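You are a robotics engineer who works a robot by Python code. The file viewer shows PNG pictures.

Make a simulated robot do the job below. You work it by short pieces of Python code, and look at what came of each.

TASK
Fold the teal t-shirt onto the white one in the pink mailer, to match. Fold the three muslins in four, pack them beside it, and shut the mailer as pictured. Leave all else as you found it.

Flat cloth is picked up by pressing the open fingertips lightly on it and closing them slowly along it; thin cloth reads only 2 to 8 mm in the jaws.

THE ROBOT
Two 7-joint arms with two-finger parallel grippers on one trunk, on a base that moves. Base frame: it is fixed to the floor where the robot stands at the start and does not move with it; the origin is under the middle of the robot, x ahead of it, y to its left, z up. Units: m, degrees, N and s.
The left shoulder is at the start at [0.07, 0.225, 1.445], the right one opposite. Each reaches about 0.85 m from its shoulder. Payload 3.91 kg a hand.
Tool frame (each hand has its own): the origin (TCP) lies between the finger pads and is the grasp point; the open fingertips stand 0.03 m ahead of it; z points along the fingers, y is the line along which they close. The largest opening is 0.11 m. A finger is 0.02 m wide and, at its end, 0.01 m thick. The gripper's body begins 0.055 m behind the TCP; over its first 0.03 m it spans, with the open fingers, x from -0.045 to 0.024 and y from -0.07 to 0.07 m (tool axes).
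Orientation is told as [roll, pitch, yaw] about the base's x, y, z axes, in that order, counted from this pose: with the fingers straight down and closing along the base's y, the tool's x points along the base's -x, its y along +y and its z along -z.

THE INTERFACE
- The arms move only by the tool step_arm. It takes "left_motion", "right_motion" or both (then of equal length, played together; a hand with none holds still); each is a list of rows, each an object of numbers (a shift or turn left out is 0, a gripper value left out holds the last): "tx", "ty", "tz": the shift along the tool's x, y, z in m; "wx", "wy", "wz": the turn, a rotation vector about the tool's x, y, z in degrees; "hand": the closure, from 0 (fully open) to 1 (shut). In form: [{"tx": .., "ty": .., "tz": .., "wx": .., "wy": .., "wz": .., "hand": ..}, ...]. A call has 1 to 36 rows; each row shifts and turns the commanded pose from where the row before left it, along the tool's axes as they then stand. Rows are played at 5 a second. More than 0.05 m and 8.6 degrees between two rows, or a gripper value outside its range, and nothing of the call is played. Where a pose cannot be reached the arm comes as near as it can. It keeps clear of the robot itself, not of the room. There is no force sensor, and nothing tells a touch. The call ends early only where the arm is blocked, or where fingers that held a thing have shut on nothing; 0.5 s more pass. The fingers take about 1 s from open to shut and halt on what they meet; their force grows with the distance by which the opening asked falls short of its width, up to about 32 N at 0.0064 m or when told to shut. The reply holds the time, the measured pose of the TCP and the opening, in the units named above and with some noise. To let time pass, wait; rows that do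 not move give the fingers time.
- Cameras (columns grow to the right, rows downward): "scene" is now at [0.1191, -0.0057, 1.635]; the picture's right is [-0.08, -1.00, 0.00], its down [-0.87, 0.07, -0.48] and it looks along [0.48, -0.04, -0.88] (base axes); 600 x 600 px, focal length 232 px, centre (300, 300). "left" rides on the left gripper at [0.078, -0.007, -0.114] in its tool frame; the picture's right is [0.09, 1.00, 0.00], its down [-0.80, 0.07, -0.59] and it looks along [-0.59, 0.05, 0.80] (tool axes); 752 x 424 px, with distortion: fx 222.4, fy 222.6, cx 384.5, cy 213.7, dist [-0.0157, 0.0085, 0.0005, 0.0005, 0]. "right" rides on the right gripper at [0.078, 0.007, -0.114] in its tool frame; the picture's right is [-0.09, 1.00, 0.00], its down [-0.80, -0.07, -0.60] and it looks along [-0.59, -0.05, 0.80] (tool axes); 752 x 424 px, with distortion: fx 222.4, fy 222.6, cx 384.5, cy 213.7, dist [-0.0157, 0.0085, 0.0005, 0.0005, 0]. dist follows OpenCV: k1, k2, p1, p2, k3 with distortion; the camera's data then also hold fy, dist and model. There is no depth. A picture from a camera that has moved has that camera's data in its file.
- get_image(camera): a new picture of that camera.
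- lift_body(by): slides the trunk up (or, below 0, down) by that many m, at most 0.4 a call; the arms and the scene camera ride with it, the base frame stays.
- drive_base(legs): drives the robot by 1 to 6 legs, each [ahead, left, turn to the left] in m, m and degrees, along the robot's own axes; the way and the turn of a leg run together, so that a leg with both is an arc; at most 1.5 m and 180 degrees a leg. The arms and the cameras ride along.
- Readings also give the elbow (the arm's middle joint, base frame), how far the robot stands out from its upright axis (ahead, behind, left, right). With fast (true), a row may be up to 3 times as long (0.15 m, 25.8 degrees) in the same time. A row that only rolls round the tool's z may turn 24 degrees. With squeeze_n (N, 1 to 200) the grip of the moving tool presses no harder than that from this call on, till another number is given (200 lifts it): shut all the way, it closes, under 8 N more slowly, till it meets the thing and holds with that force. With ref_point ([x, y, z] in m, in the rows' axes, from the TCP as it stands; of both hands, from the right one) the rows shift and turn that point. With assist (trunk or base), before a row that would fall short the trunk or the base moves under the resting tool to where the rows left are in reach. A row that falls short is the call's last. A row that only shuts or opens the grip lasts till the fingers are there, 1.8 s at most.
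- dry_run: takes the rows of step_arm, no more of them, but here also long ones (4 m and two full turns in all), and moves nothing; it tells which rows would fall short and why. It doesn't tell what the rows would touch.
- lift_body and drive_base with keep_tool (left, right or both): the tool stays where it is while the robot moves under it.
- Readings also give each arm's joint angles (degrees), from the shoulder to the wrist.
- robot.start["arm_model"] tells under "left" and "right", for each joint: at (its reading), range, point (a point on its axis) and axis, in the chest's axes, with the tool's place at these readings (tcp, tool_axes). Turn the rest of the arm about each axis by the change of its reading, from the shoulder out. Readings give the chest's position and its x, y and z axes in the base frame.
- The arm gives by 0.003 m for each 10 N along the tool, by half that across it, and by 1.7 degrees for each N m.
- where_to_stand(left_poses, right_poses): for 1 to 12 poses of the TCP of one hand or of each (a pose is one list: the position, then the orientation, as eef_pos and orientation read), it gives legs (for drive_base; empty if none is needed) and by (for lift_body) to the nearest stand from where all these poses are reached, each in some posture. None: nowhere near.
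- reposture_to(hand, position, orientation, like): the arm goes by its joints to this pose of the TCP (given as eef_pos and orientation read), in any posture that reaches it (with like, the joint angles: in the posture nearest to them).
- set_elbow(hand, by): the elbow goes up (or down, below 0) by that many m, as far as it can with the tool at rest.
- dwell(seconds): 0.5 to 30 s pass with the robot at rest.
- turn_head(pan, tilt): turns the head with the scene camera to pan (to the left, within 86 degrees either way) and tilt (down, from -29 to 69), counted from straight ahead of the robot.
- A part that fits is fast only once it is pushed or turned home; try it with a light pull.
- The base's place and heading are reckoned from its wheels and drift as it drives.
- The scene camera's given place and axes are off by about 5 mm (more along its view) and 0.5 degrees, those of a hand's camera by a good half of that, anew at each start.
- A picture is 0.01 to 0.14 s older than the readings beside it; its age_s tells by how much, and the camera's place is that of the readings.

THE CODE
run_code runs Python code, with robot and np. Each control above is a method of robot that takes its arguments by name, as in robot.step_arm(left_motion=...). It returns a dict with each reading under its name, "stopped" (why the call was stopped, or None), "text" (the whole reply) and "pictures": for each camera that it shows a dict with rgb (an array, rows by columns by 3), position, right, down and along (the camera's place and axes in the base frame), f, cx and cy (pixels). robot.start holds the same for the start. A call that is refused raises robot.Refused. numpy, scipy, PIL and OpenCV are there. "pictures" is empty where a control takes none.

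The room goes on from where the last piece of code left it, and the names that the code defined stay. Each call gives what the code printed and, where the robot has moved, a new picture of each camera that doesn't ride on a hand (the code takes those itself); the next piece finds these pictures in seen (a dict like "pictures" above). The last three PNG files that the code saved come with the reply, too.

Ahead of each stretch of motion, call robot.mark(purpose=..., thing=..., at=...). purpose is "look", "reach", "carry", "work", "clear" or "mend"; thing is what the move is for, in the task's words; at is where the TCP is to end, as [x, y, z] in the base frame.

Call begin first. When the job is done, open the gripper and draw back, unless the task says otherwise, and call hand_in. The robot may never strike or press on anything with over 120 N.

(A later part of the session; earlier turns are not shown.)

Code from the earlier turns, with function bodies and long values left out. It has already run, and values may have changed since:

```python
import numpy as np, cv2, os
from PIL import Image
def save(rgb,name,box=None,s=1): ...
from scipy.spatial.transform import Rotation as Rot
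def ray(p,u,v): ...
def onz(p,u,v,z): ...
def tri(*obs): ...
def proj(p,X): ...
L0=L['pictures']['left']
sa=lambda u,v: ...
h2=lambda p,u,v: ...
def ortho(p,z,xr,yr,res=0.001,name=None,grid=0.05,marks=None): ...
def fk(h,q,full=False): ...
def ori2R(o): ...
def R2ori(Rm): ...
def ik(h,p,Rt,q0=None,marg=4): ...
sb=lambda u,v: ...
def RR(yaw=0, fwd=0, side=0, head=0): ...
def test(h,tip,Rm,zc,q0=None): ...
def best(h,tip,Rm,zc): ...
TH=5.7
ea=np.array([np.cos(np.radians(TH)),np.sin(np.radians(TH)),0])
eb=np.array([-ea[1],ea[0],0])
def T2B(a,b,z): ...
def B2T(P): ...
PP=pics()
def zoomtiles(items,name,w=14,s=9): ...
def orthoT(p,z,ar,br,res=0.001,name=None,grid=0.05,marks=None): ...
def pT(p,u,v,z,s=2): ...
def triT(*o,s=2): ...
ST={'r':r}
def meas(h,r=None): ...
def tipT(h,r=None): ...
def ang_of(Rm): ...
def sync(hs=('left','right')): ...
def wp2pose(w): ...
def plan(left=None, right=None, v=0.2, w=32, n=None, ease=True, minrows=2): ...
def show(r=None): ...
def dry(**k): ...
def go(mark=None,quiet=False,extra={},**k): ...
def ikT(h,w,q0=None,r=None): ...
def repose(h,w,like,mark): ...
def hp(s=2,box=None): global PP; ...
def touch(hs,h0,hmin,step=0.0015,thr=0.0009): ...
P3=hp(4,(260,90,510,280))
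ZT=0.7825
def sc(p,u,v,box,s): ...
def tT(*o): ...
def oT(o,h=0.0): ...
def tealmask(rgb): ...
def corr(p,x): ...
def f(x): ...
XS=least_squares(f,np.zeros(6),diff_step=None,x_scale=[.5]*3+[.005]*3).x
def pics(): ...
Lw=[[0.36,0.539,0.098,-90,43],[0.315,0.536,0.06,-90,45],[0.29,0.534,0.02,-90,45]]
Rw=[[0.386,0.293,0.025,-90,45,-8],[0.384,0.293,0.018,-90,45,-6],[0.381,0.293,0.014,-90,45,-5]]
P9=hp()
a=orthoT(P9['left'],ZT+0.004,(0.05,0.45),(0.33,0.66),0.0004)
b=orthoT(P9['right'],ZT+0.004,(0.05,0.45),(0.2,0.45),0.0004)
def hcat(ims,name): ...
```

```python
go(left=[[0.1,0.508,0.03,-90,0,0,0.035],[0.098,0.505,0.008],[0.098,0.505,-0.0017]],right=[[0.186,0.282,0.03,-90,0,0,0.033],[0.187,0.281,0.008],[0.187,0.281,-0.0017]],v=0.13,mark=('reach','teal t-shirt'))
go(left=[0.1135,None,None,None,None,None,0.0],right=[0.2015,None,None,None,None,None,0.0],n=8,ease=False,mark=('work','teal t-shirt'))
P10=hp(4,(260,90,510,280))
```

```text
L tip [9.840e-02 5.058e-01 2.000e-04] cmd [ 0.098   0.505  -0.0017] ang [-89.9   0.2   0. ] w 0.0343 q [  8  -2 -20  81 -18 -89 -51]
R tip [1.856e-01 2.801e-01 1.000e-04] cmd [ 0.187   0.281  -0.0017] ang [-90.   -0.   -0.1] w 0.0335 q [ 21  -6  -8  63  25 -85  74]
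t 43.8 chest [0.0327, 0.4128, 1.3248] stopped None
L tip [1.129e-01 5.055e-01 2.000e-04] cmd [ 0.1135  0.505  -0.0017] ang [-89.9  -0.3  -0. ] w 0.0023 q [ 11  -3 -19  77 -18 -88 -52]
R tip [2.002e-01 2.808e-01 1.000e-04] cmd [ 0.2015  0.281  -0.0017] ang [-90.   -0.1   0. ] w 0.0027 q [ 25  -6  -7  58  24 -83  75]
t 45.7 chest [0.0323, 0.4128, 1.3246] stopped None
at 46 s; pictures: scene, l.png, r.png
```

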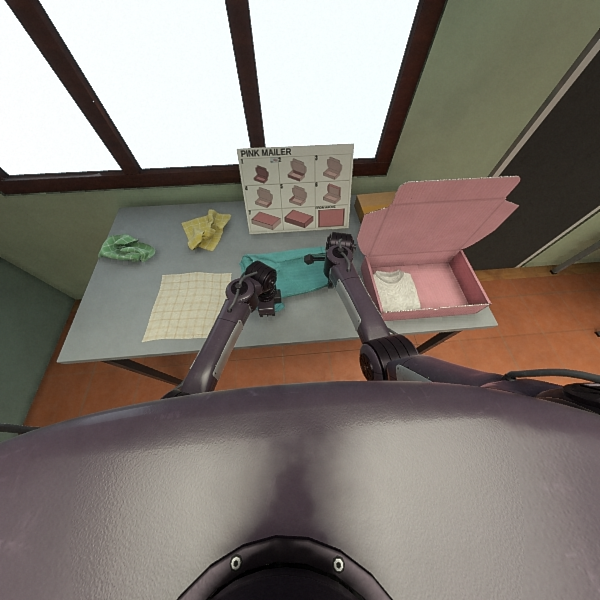

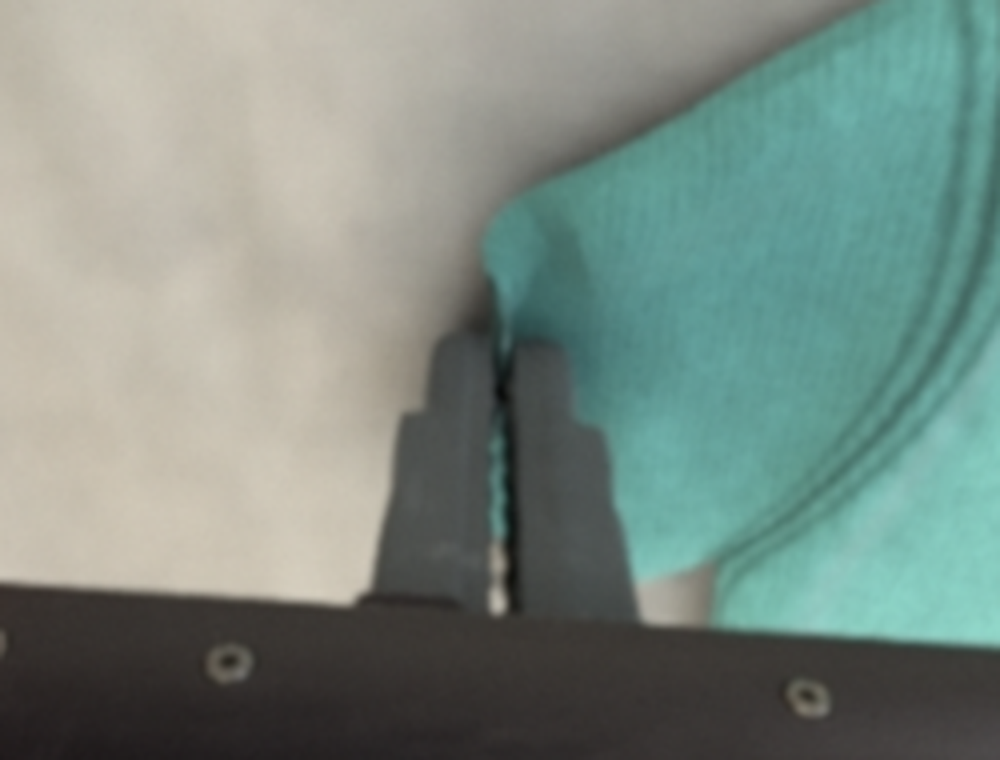

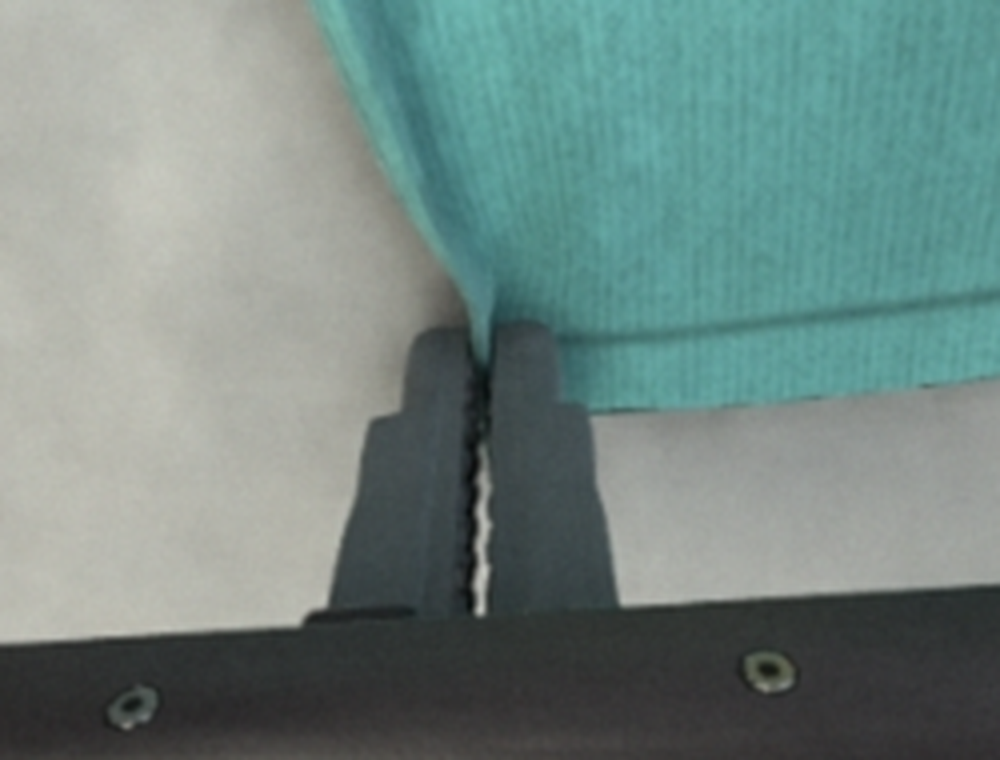

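```python
Lw=[[0.135,0.507,0.05,-90,3],[0.20,0.512,0.092,-90,5],[0.27,0.518,0.072,-90,3],[0.315,0.522,0.024,-90,0]]
Rw=[[0.207,0.281,0.018,-90,2,-2],[0.232,0.283,0.036,-90,3,-4],[0.256,0.285,0.031,-90,2,-6],[0.275,0.287,0.014,-90,0,-6]]
d=dry(left=Lw,right=Rw,v=0.1)
if 'every row' in d['text']:
    go(left=Lw,right=Rw,v=0.1,mark=('work','teal t-shirt','left'))
    P11=hp(); orthoT(PP['scene'],ZT+0.004,(0.05,0.5),(0.15,0.7),0.0005,'a.png')
```

```text
rows 15 left hand would fall short: row 14, 15 (row 14: joint 4 at its end (1 is at the shoulder); short by 0.017 m and 1.0 degrees; the last pose is in reach with the trunk moved by -0.1 m; with assist the robot looks for a place from which the rows are in reach)
at 46 s; pictures: scene
```

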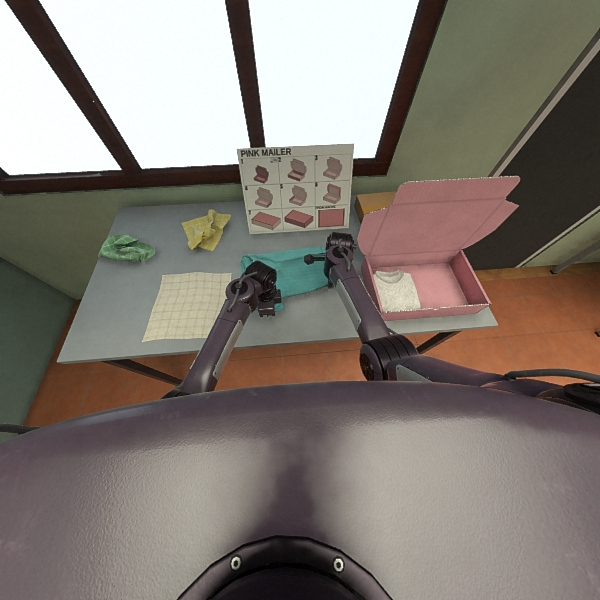

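```python
Lw=[[0.135,0.507,0.05,-90,3],[0.20,0.512,0.092,-90,7],[0.27,0.518,0.072,-90,10],[0.312,0.522,0.026,-90,12]]
d=dry(left=Lw,right=Rw,v=0.1)
if 'every row' in d['text']:
    go(left=Lw,right=Rw,v=0.1,mark=('work','teal t-shirt','left'))
    P11=hp(); orthoT(PP['scene'],ZT+0.004,(0.05,0.5),(0.15,0.7),0.0005,'a.png')
```

```text
rows 15 every row is in reach
L tip [0.3107 0.5231 0.0249] cmd [0.312 0.522 0.026] ang [-90.   11.6  -0.2] w 0.0023 q [ 45  -6 -19  32 -13 -65 -58]
R tip [0.2733 0.2863 0.0145] cmd [0.275 0.287 0.014] ang [-90.2   0.3  -5.8] w 0.0027 q [ 46  -8  -9  28  20 -74  82]
t 50.1 chest [0.0351, 0.4132, 1.3246] stopped None
at 50 s; pictures: scene, l.png, r.png, a.png
```

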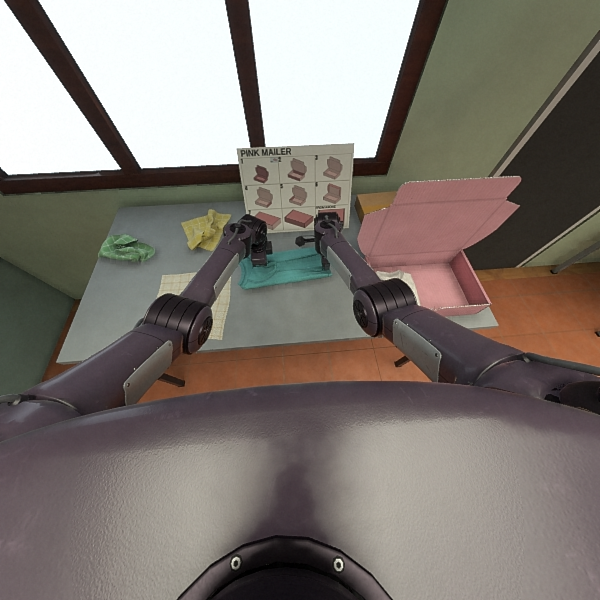

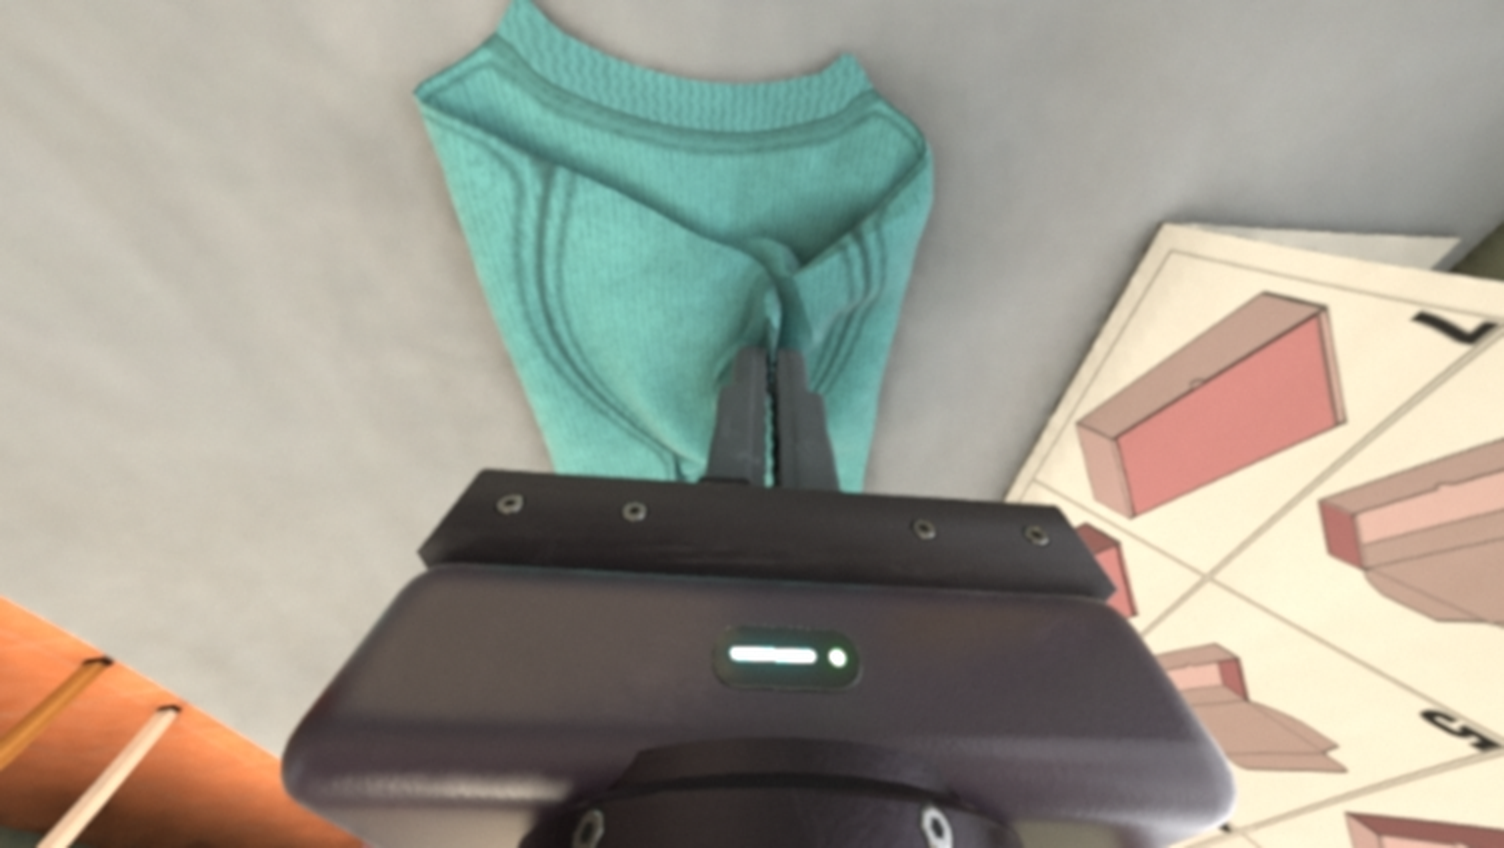

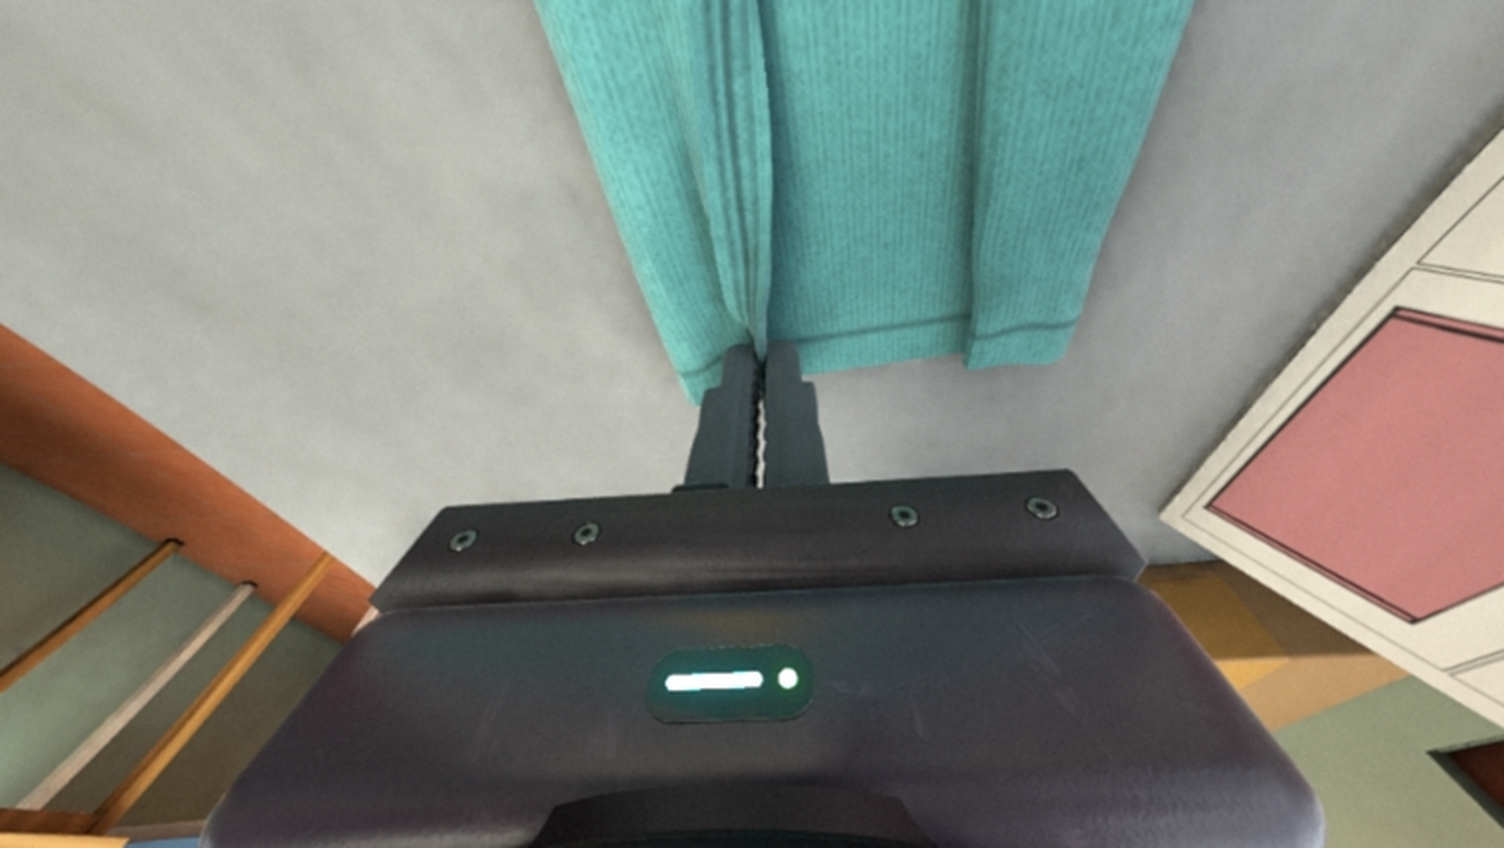

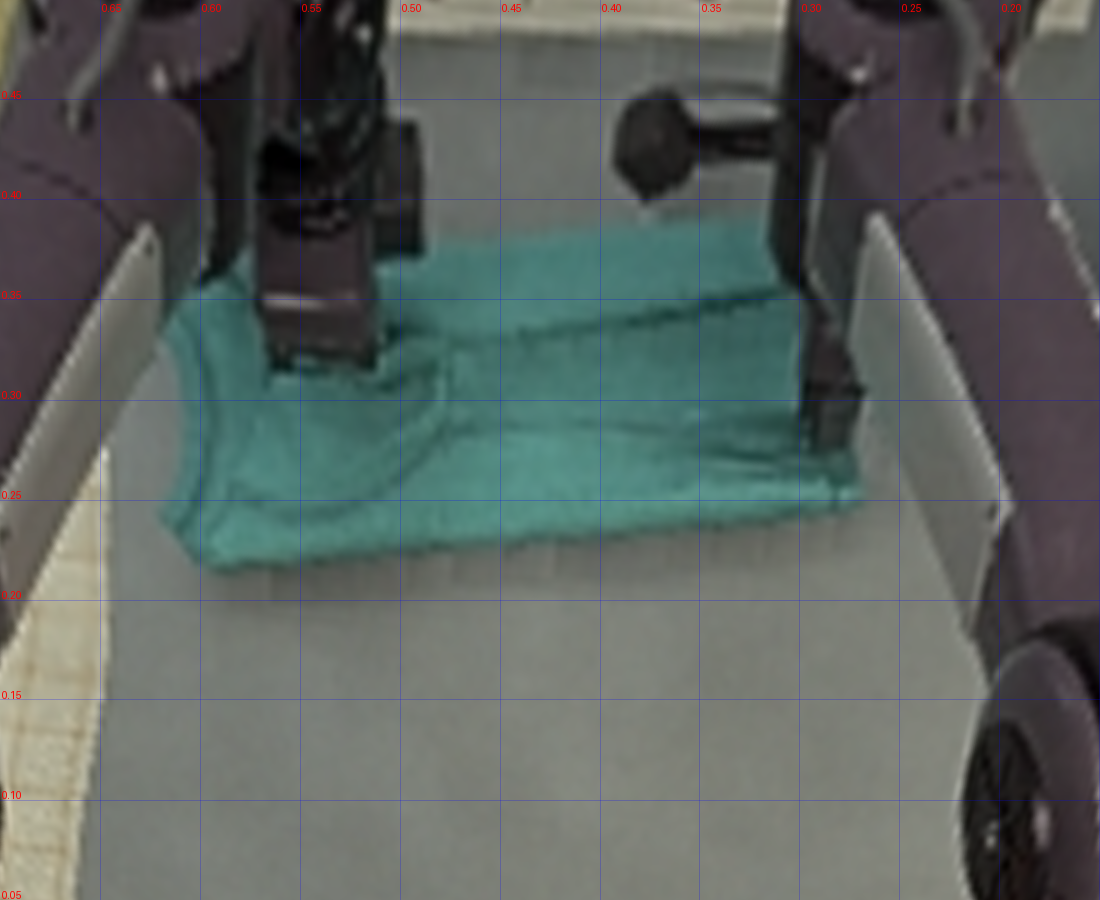

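```python
go(left=[[0.32,0.522,0.03,-90,16,0,0.018],[0.33,0.522,0.05,-90,18,0,0.03],[0.31,0.50,0.12,-105,14,0,0.033]],
   right=[[0.283,0.288,0.018,-90,4,-6,0.018],[0.293,0.289,0.04,-90,6,-6,0.03],[0.24,0.30,0.11,-75,8,-4,0.033]],v=0.08,mark=('clear','teal t-shirt'),n=15)
P12=hp(); 
a=orthoT(P12['left'],ZT+0.006,(0.15,0.45),(0.33,0.66),0.0004)
b=orthoT(P12['right'],ZT+0.004,(0.15,0.45),(0.2,0.45),0.0004)
hcat([a,b],'a.png')
```

```text
L tip [0.3092 0.5014 0.1199] cmd [0.31 0.5  0.12] ang [-104.9   14.    -0.2] w 0.0324 q [ 42  -5 -18  54 -24 -80 -62]
R tip [0.2385 0.2989 0.1101] cmd [0.24 0.3  0.11] ang [-75.3   7.9  -3.9] w 0.0324 q [ 28  -1 -19  73  25 -94  68]
t 54.1 chest [0.0347, 0.4129, 1.3246] stopped None
at 54 s; pictures: scene, l.png, r.png, a.png
```

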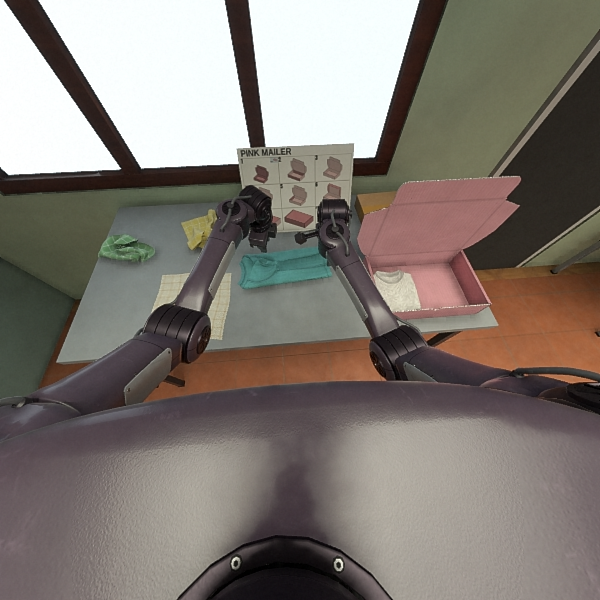

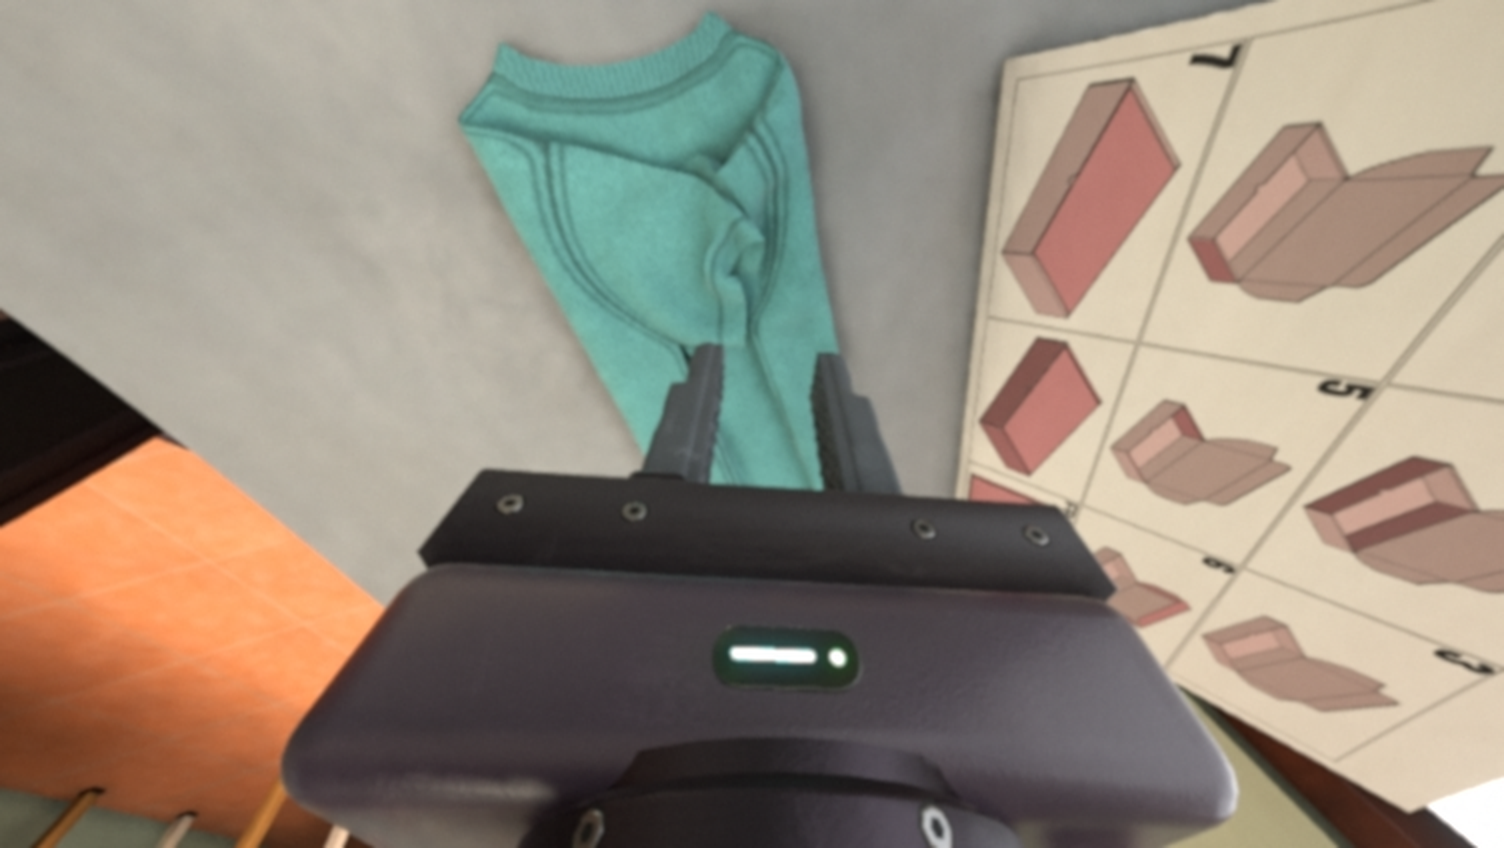

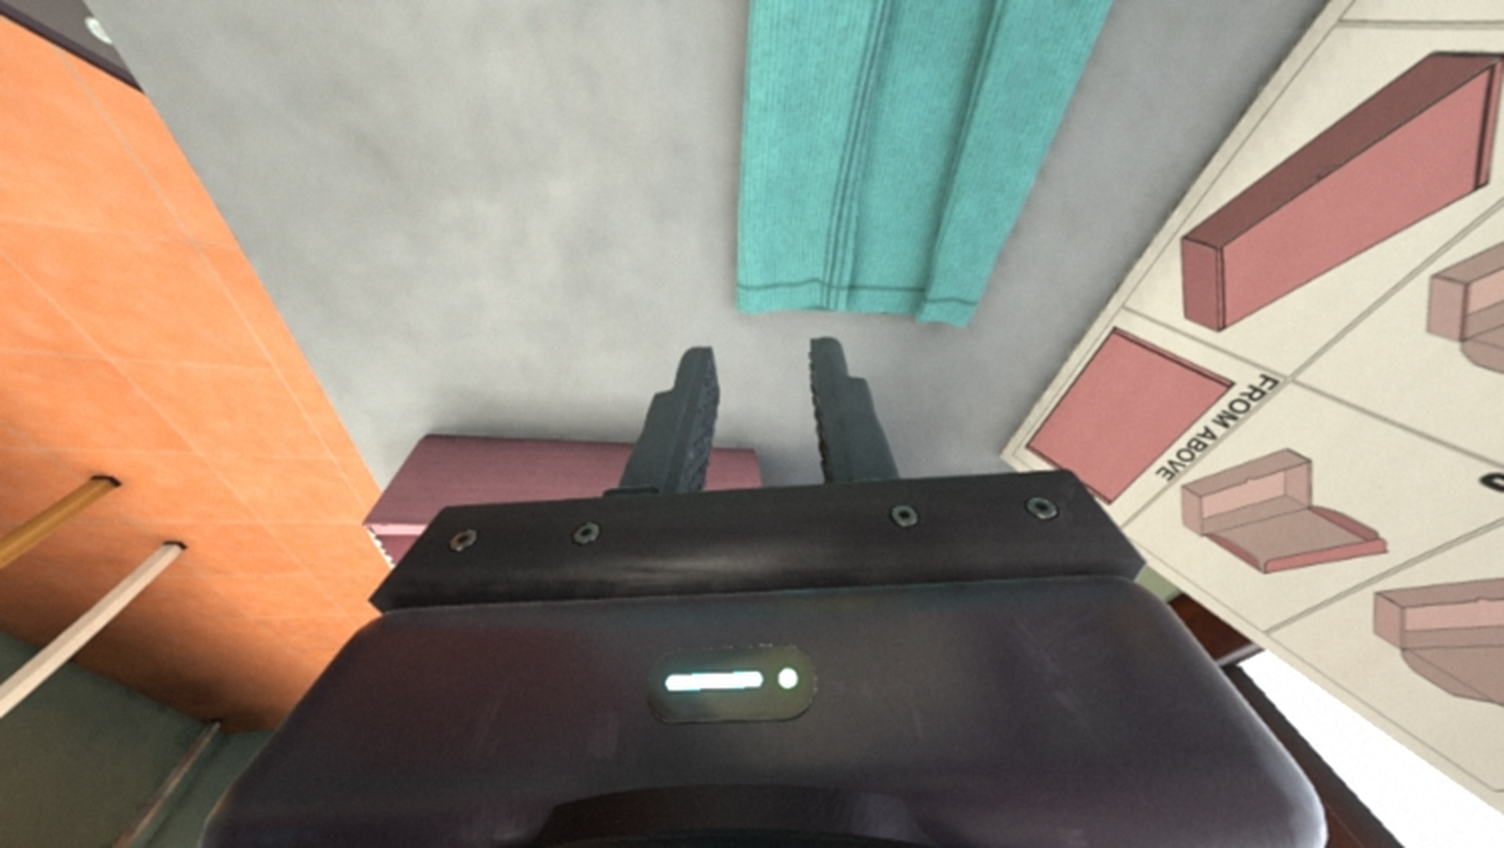

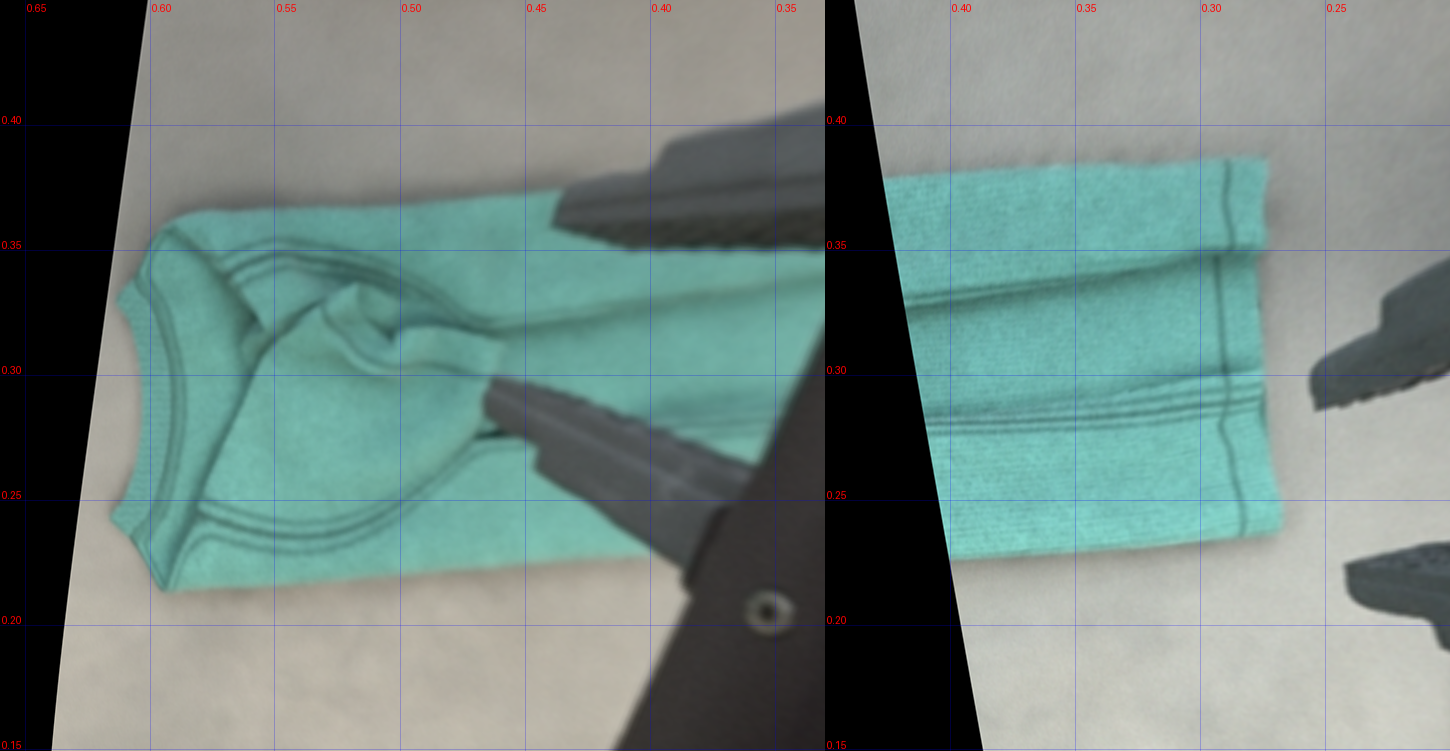

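```python
def chestframe(a,b,hd,zc):
    c=T2B(a,b,zc); C=Rot.from_euler('z',TH+hd,degrees=True).as_matrix().T
    return {'chest position':c,'chest axes':C}
def body(h,q,fr):
    p,Rt,pts=fk(h,q,True); C=np.array(fr['chest axes']); c=np.array(fr['chest position'])
    sp=[]
    for t in np.linspace(0,1,5): sp.append((pts[1]+(pts[3]-pts[1])*t,0.055))
    for t in np.linspace(0.15,0.85,5): sp.append((pts[3]+(pts[4]-pts[3])*t,0.038))
    sp+= [(pts[4],0.055),(pts[5],0.06),(p-0.13*Rt[:,2],0.04)]
    for y in (-0.045,0,0.045): sp.append((p+Rt@np.array([-0.005,y,-0.08]),0.037))
    sp+=[(p+Rt@np.array([0.078,0,-0.12]),0.025),(p-0.02*Rt[:,2],0.02),(p+0.015*Rt[:,2],0.014)]
    return np.array([B2T(C.T@s+c)-[0,0,ZT] for s,_ in sp]),np.array([r for _,r in sp])
def clear(A,Bb):
    return (np.linalg.norm(A[0][:,None]-Bb[0][None],axis=2)-A[1][:,None]-Bb[1][None]).min()
def boxd(A,lo,hi):
    return (np.linalg.norm(np.maximum(0,np.maximum(np.array(lo)-A[0],A[0]-np.array(hi))),axis=1)-A[1]).min()
LID=([0.262,-0.27,0.08],[0.275,0.21,0.37]); BOX=([0.045,-0.205,0],[0.272,0.152,0.075])
def ev(fr,wl,wr):
    ql,el=ikT('left',wl,[35,15,-30,60,0,-80,-100],fr); qr,er=ikT('right',wr,[25,10,-20,80,20,-80,0],fr)
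    A=body('left',ql,fr); Bb=body('right',qr,fr)
    return round(el),round(er),round(clear(A,Bb),3),round(min(boxd(Bb,*LID),boxd(A,*LID)),3)
fr=ST['r']; print('now',clear(body('left',fr['left_joint angles'],fr),body('right',fr['right_joint angles'],fr)))
for a,b,hd,zc in [(-0.27,0.45,-15,1.27),(-0.27,0.5,-20,1.27),(-0.27,0.55,-20,1.27),(-0.26,0.55,-30,1.27),(-0.26,0.6,-35,1.25),(-0.26,0.5,-30,1.27),(-0.26,0.5,0,1.27)]:
    fr=chestframe(a,b,hd,zc)
    print(a,b,hd,zc,[ev(fr,[0.372,0.285,0,-175,fl,0],[0.25,0.28,0,5,fr_,0]) for fl,fr_ in ((0,15),(8,25))],[ev(fr,[0.352,0.59,0,-175,fl,0],[0.228,0.59,0,5,fr_,0]) for fl,fr_ in ((0,15),(8,25))])
```

```text
now 0.06979328645970917
-0.27 0.45 -15 1.27 [(20, 0, np.float64(0.008), np.float64(0.004)), (4, 0, np.float64(0.027), np.float64(0.02))] [(0, 32, np.float64(-0.017), np.float64(0.255)), (0, 14, np.float64(-0.022), np.float64(0.273))]
-0.27 0.5 -20 1.27 [(27, 0, np.float64(0.012), np.float64(0.004)), (11, 0, np.float64(0.028), np.float64(0.02))] [(0, 22, np.float64(-0.017), np.float64(0.267)), (0, 1, np.float64(-0.022), np.float64(0.294))]
-0.27 0.55 -20 1.27 [(50, 0, np.float64(0.022), np.float64(0.004)), (36, 0, np.float64(0.037), np.float64(0.02))] [(0, 0, np.float64(-0.021), np.float64(0.296)), (0, 0, np.float64(-0.005), np.float64(0.303))]
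-0.26 0.55 -30 1.27 [(16, 0, np.float64(0.021), np.float64(0.004)), (1, 0, np.float64(0.037), np.float64(0.02))] [(0, 26, np.float64(-0.011), np.float64(0.277)), (0, 3, np.float64(-0.013), np.float64(0.303))]
-0.26 0.6 -35 1.25 [(20, 0, np.float64(0.024), np.float64(0.004)), (6, 0, np.float64(0.038), np.float64(0.02))] [(0, 20, np.float64(-0.006), np.float64(0.284)), (0, 0, np.float64(-0.009), np.float64(0.303))]
-0.26 0.5 -30 1.27 [(0, 0, np.float64(0.036), np.float64(0.004)), (0, 0, np.float64(0.048), np.float64(0.02))] [(0, 50, np.float64(-0.007), np.float64(0.268)), (0, 29, np.float64(-0.011), np.float64(0.29))]
-0.26 0.5 0 1.27 [(102, 0, np.float64(0.01), np.float64(0.004)), (85, 0, np.float64(0.02), np.float64(0.02))] [(0, 0, np.float64(-0.016), np.float64(0.283)), (0, 0, np.float64(-0.004), np.float64(0.293))]
at 54 s; pictures: none, as the robot has not moved
```

```python
for a,b,hd,zc in [(-0.27,0.48,0,1.325),(-0.26,0.5,0,1.325),(-0.27,0.46,5,1.325)]:
    fr=chestframe(a,b,hd,zc); out=[]
    for w in ([0.306,0.285,0,4,0,0],[0.295,0.437,0.12,4,0,0],[0.286,0.59,0,4,0,0],[0.27,0.5,0.2,20,15,0],[0.12,0.25,0.28,80,40,0],[0.09,0.05,0.28,90,45,0],[0.1,0.05,0.2,90,35,0],[0.225,0.05,0.03,90,30,0]):
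        q,e=ikT('right',w,[25,10,-20,80,20,-80,0],fr); out.append((round(e),round(boxd(body('right',q,fr),*LID),3)))
    print(a,b,hd,zc,[(x,float(y)) for x,y in out])
a=orthoT(L0,ZT+0.014,(0.02,0.3),(-0.08,0.18),0.0004)
b=orthoT(corr(P3['scene'],XS),ZT+0.014,(0.02,0.3),(-0.08,0.18),0.0004)
hcat([a,b],'a.png')
```

```text
-0.27 0.48 0 1.325 [(0, 0.013), (0, 0.148), (24, 0.228), (0, 0.212), (45, 0.1), (0, 0.169), (19, 0.139), (0, 0.016)]
-0.26 0.5 0 1.325 [(0, 0.013), (0, 0.148), (9, 0.237), (0, 0.212), (52, 0.092), (0, 0.169), (20, 0.138), (0, 0.016)]
-0.27 0.46 5 1.325 [(0, 0.013), (0, 0.148), (14, 0.228), (0, 0.212), (61, 0.086), (3, 0.167), (24, 0.135), (0, 0.016)]
at 54 s; pictures: a.png
```

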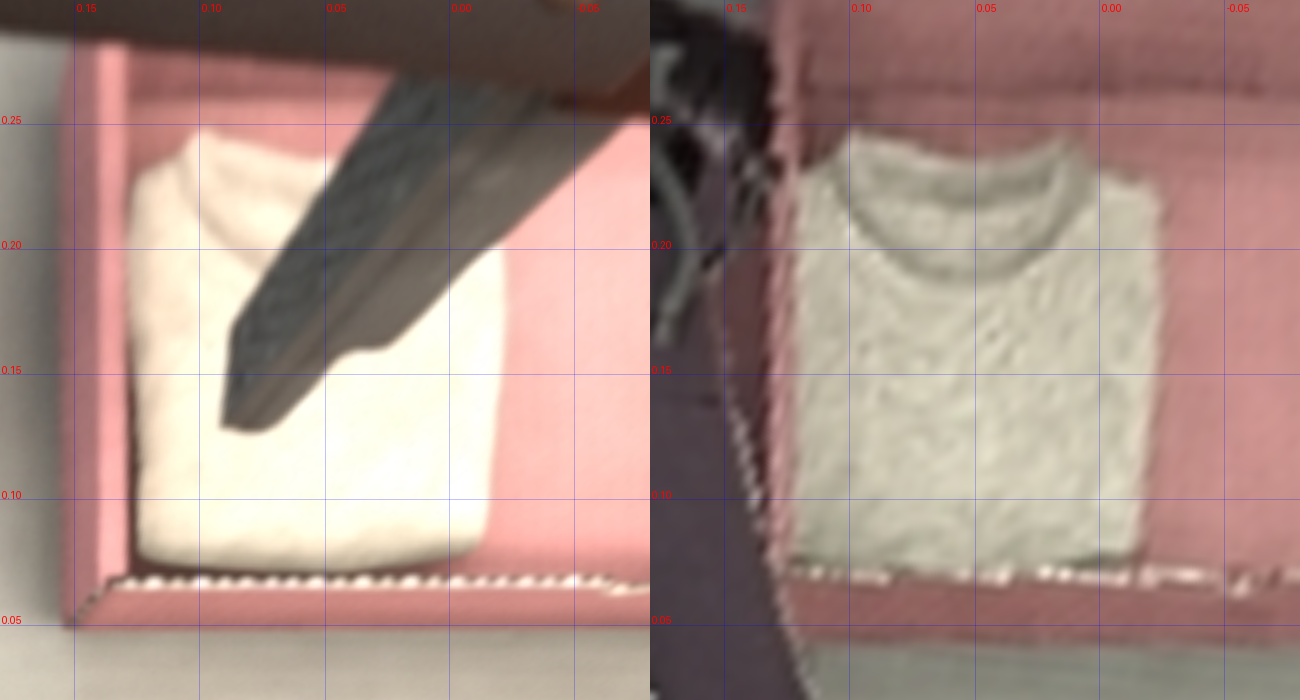

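```python
def baseT(r=None):
    r=r or ST['r']; x,y,hd=r['robot x, y, heading']; t=B2T([x,y,0]); return np.array([t[0],t[1],hd-TH])
def drive_to(a,b,hd,mark,**k):
    a0,b0,h0=baseT(); dh=hd-h0; m=np.radians(h0+dh/2); d=np.array([a-a0,b-b0])
    s=1 if abs(dh)<1e-3 else (np.radians(dh)/2)/np.sin(np.radians(dh)/2)
    leg=[float(s*(d[0]*np.cos(m)+d[1]*np.sin(m))),float(s*(-d[0]*np.sin(m)+d[1]*np.cos(m))),float(dh)]
    h=mark[2] if len(mark)>2 else 'right'
    robot.mark(purpose=mark[0],thing=mark[1],at=[float(x) for x in meas(h)[0]+(0 if k.get('keep_tool') in (h,'both') else 1)*(d[0]*ea+d[1]*eb)])
    r=robot.drive_base(legs=[leg],**k); ST['r']=r; sync(); print('base',baseT().round(3)); show(); return r
def trunk(by,mark,**k):
    h=mark[2] if len(mark)>2 else 'right'
    robot.mark(purpose=mark[0],thing=mark[1],at=[float(x) for x in meas(h)[0]+[0,0,0 if k.get('keep_tool') in (h,'both') else by]])
    r=robot.lift_body(by=by,**k); ST['r']=r; sync(); show(); return r
go(left=[[0.2,0.62,0.14,-95,12],[0.10,0.72,0.15,-90,12]],right=[[0.225,0.30,0.125,-55,8,-2],[0.21,0.30,0.135,-35,8,0]],mark=('clear','teal t-shirt','left'))
drive_to(-0.26,0.51,0,('reach','teal t-shirt'))
trunk(-0.03,('reach','teal t-shirt'))
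Rw=[[0.306,0.31,0.04,-5,2,0,0.033],[0.306,0.287,0.018,4,0,0]]
d=dry(right=Rw)
if 'every row' in d['text']:
    go(right=Rw,v=0.13,mark=('reach','teal t-shirt'))
    P13=hp(); orthoT(P13['right'],ZT+0.004,(0.15,0.45),(0.2,0.66),0.0004,'a.png')
```

```text
L tip [0.0998 0.7206 0.1493] cmd [0.1  0.72 0.15] ang [-90.   11.5  -0.2] w 0.0324 q [   0  -10   19  115  -27 -103  -84]
R tip [0.2086 0.2991 0.1351] cmd [0.21  0.3   0.135] ang [-34.9   8.1   0.1] w 0.0324 q [ 21  -2 -12  86   7 -99  40]
t 57.1 chest [0.0334, 0.4132, 1.3253] stopped None
base [-0.264  0.511 -0.3  ]
L tip [0.1935 0.7843 0.1496] cmd [0.1935 0.7843 0.1496] ang [-89.3  11.6  -0.1] w 0.0324 q [  -1   -8   16  116  -18 -102  -89]
R tip [0.3074 0.3644 0.1358] cmd [0.3074 0.3644 0.1358] ang [-34.3   8.1   0.1] w 0.0324 q [ 21  -2 -12  86   7 -99  40]
t 59.8 chest [0.1242, 0.4808, 1.3249] stopped None
L tip [0.1936 0.7841 0.1201] cmd [0.1936 0.7841 0.1201] ang [-89.3  11.5  -0.1] w 0.0324 q [  -1   -8   16  116  -18 -102  -89]
R tip [0.3077 0.3651 0.1063] cmd [0.3077 0.3651 0.1063] ang [-34.3   8.1   0.1] w 0.0324 q [ 21  -2 -12  86   7 -99  40]
t 60.8 chest [0.1244, 0.481, 1.2946] stopped None
rows 8 every row is in reach
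L tip [0.1936 0.7839 0.1195] cmd [0.1936 0.7841 0.1201] ang [-89.3  11.5  -0.1] w 0.0324 q [  -1   -8   16  116  -18 -102  -89]
R tip [0.3059 0.2864 0.0172] cmd [0.306 0.287 0.018] ang [ 4.2 -0.2 -0. ] w 0.0324 q [ 24   0   2  68 -14 -92   7]
t 62.8 chest [0.1247, 0.4808, 1.2947] stopped None
at 63 s; pictures: scene, l.png, r.png, a.png
```

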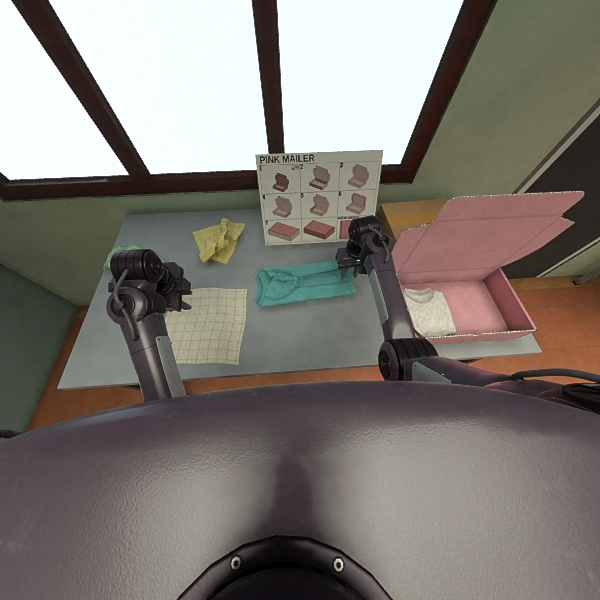

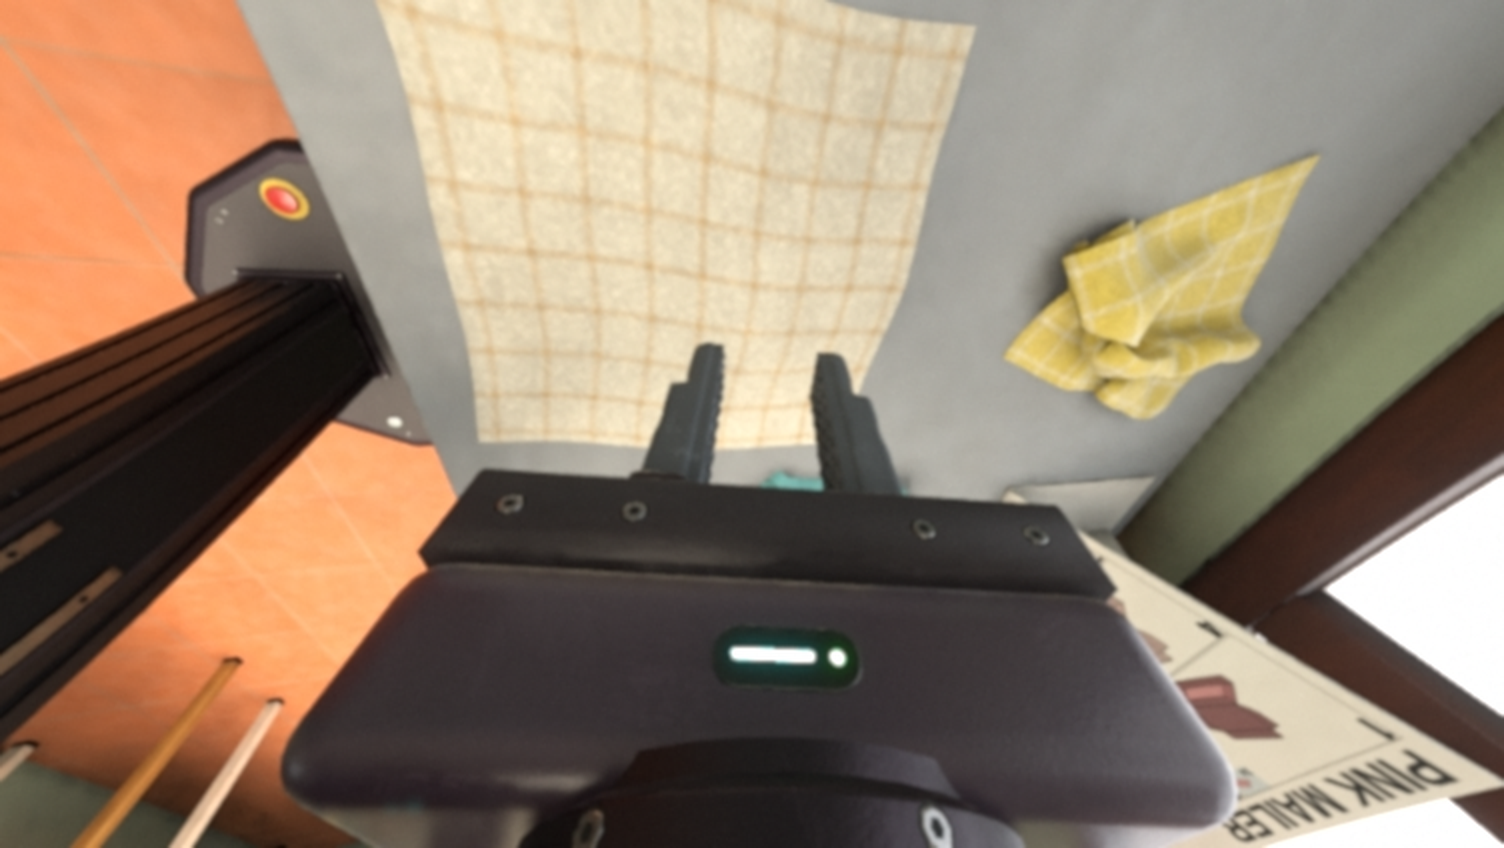

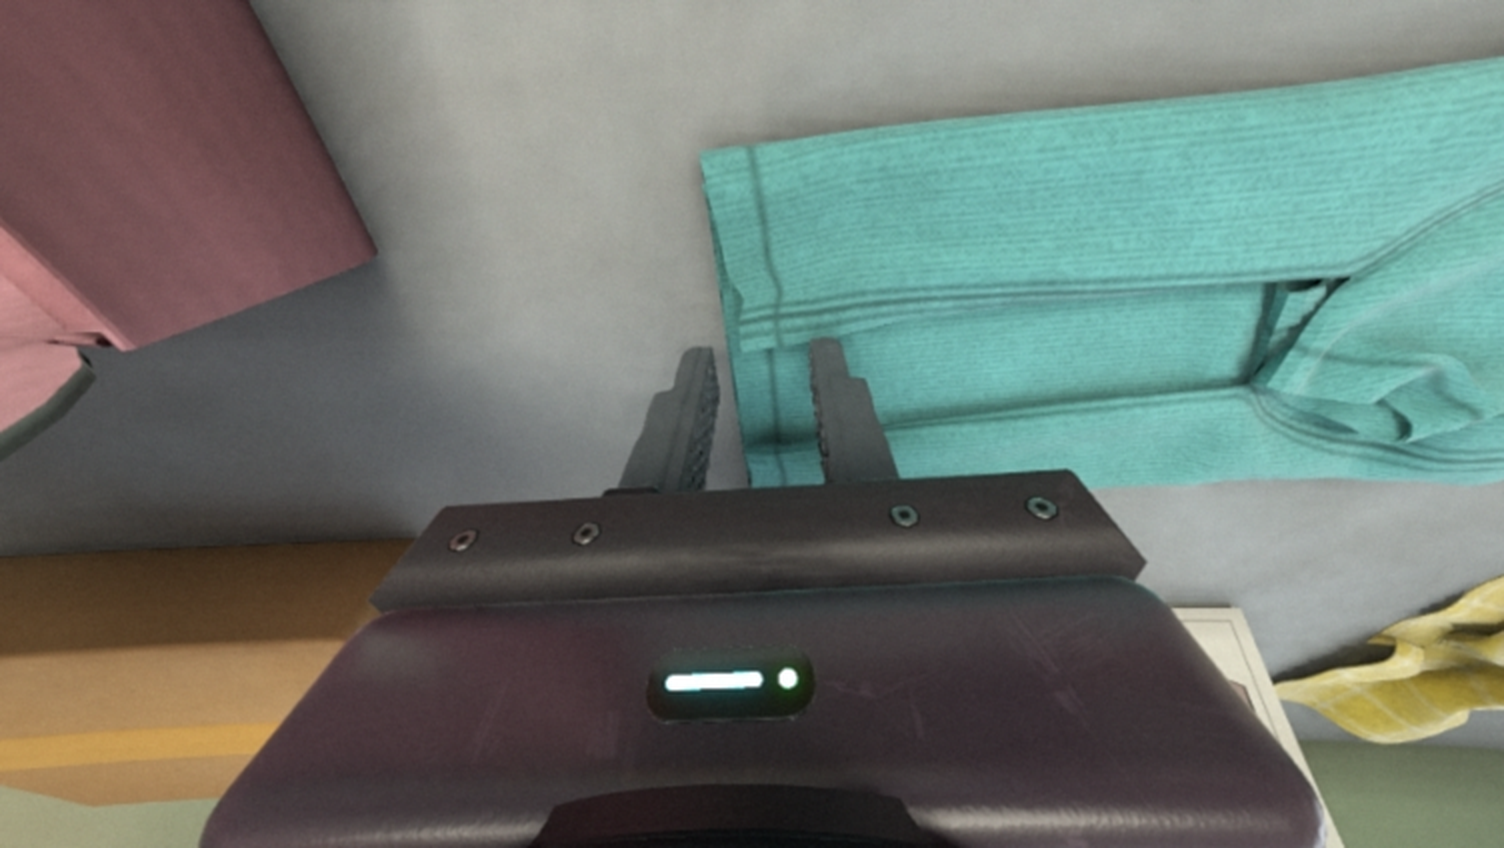

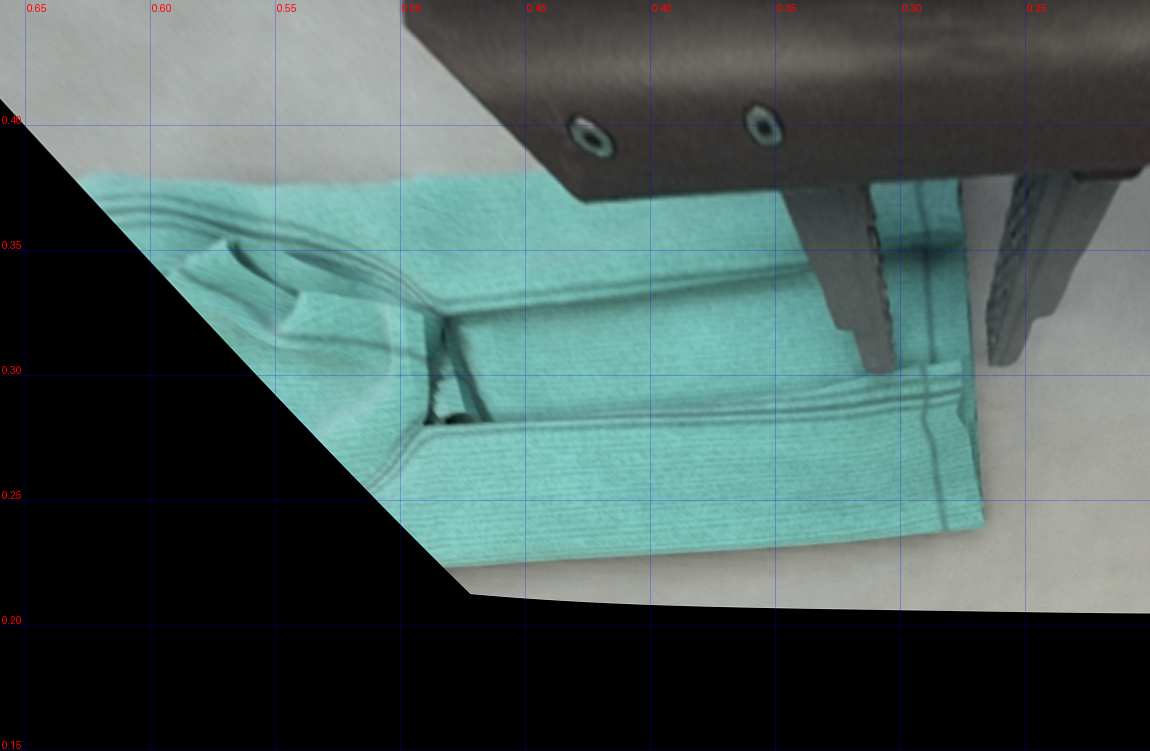

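```python
go(right=[[0.304,0.281,0.007],[0.304,0.281,-0.0015]],v=0.06,mark=('reach','teal t-shirt'))
go(right=[0.303,0.296,None,None,None,None,0.0],n=8,ease=False,mark=('work','teal t-shirt'))
Rw=[[0.302,0.312,0.05,4,0,0],[0.297,0.365,0.105,4,2,0],[0.292,0.437,0.122,4,4,0]]
if ST['r']['right_gripper_width']>0.0018:
    go(right=Rw,v=0.1,mark=('work','teal t-shirt'))
P14=hp(); save(PP['scene']['rgb'],'a.png',(230,215,400,335),8)
```

```text
L tip [0.193  0.7842 0.1195] cmd [0.1936 0.7841 0.1201] ang [-89.3  11.5  -0.1] w 0.0324 q [  -1   -8   16  116  -18 -102  -89]
R tip [0.3044 0.2803 0.0006] cmd [ 0.304   0.281  -0.0015] ang [ 4.1 -0.1  0.1] w 0.0324 q [ 24   1   2  66 -14 -89   7]
t 63.8 chest [0.1235, 0.4809, 1.2948] stopped None
L tip [0.1938 0.7841 0.1194] cmd [0.1936 0.7841 0.1201] ang [-89.3  11.5  -0.1] w 0.0324 q [  -1   -8   16  116  -18 -102  -89]
R tip [0.3045 0.2944 0.0007] cmd [ 0.303   0.296  -0.0015] ang [ 4.   0.3 -0.1] w 0.0027 q [ 23   0   0  66 -13 -89   8]
t 65.8 chest [0.1238, 0.4808, 1.2947] stopped None
L tip [0.194  0.7844 0.1193] cmd [0.1936 0.7841 0.1201] ang [-89.3  11.5  -0.1] w 0.0324 q [  -1   -8   16  116  -18 -102  -89]
R tip [0.2925 0.4367 0.1214] cmd [0.292 0.437 0.122] ang [ 4.  4. -0.] w 0.0027 q [ 82  17 -95  70 -78  -8 139]
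t 70.9 chest [0.1252, 0.4811, 1.2938] stopped None
at 71 s; pictures: scene, l.png, r.png, a.png
```

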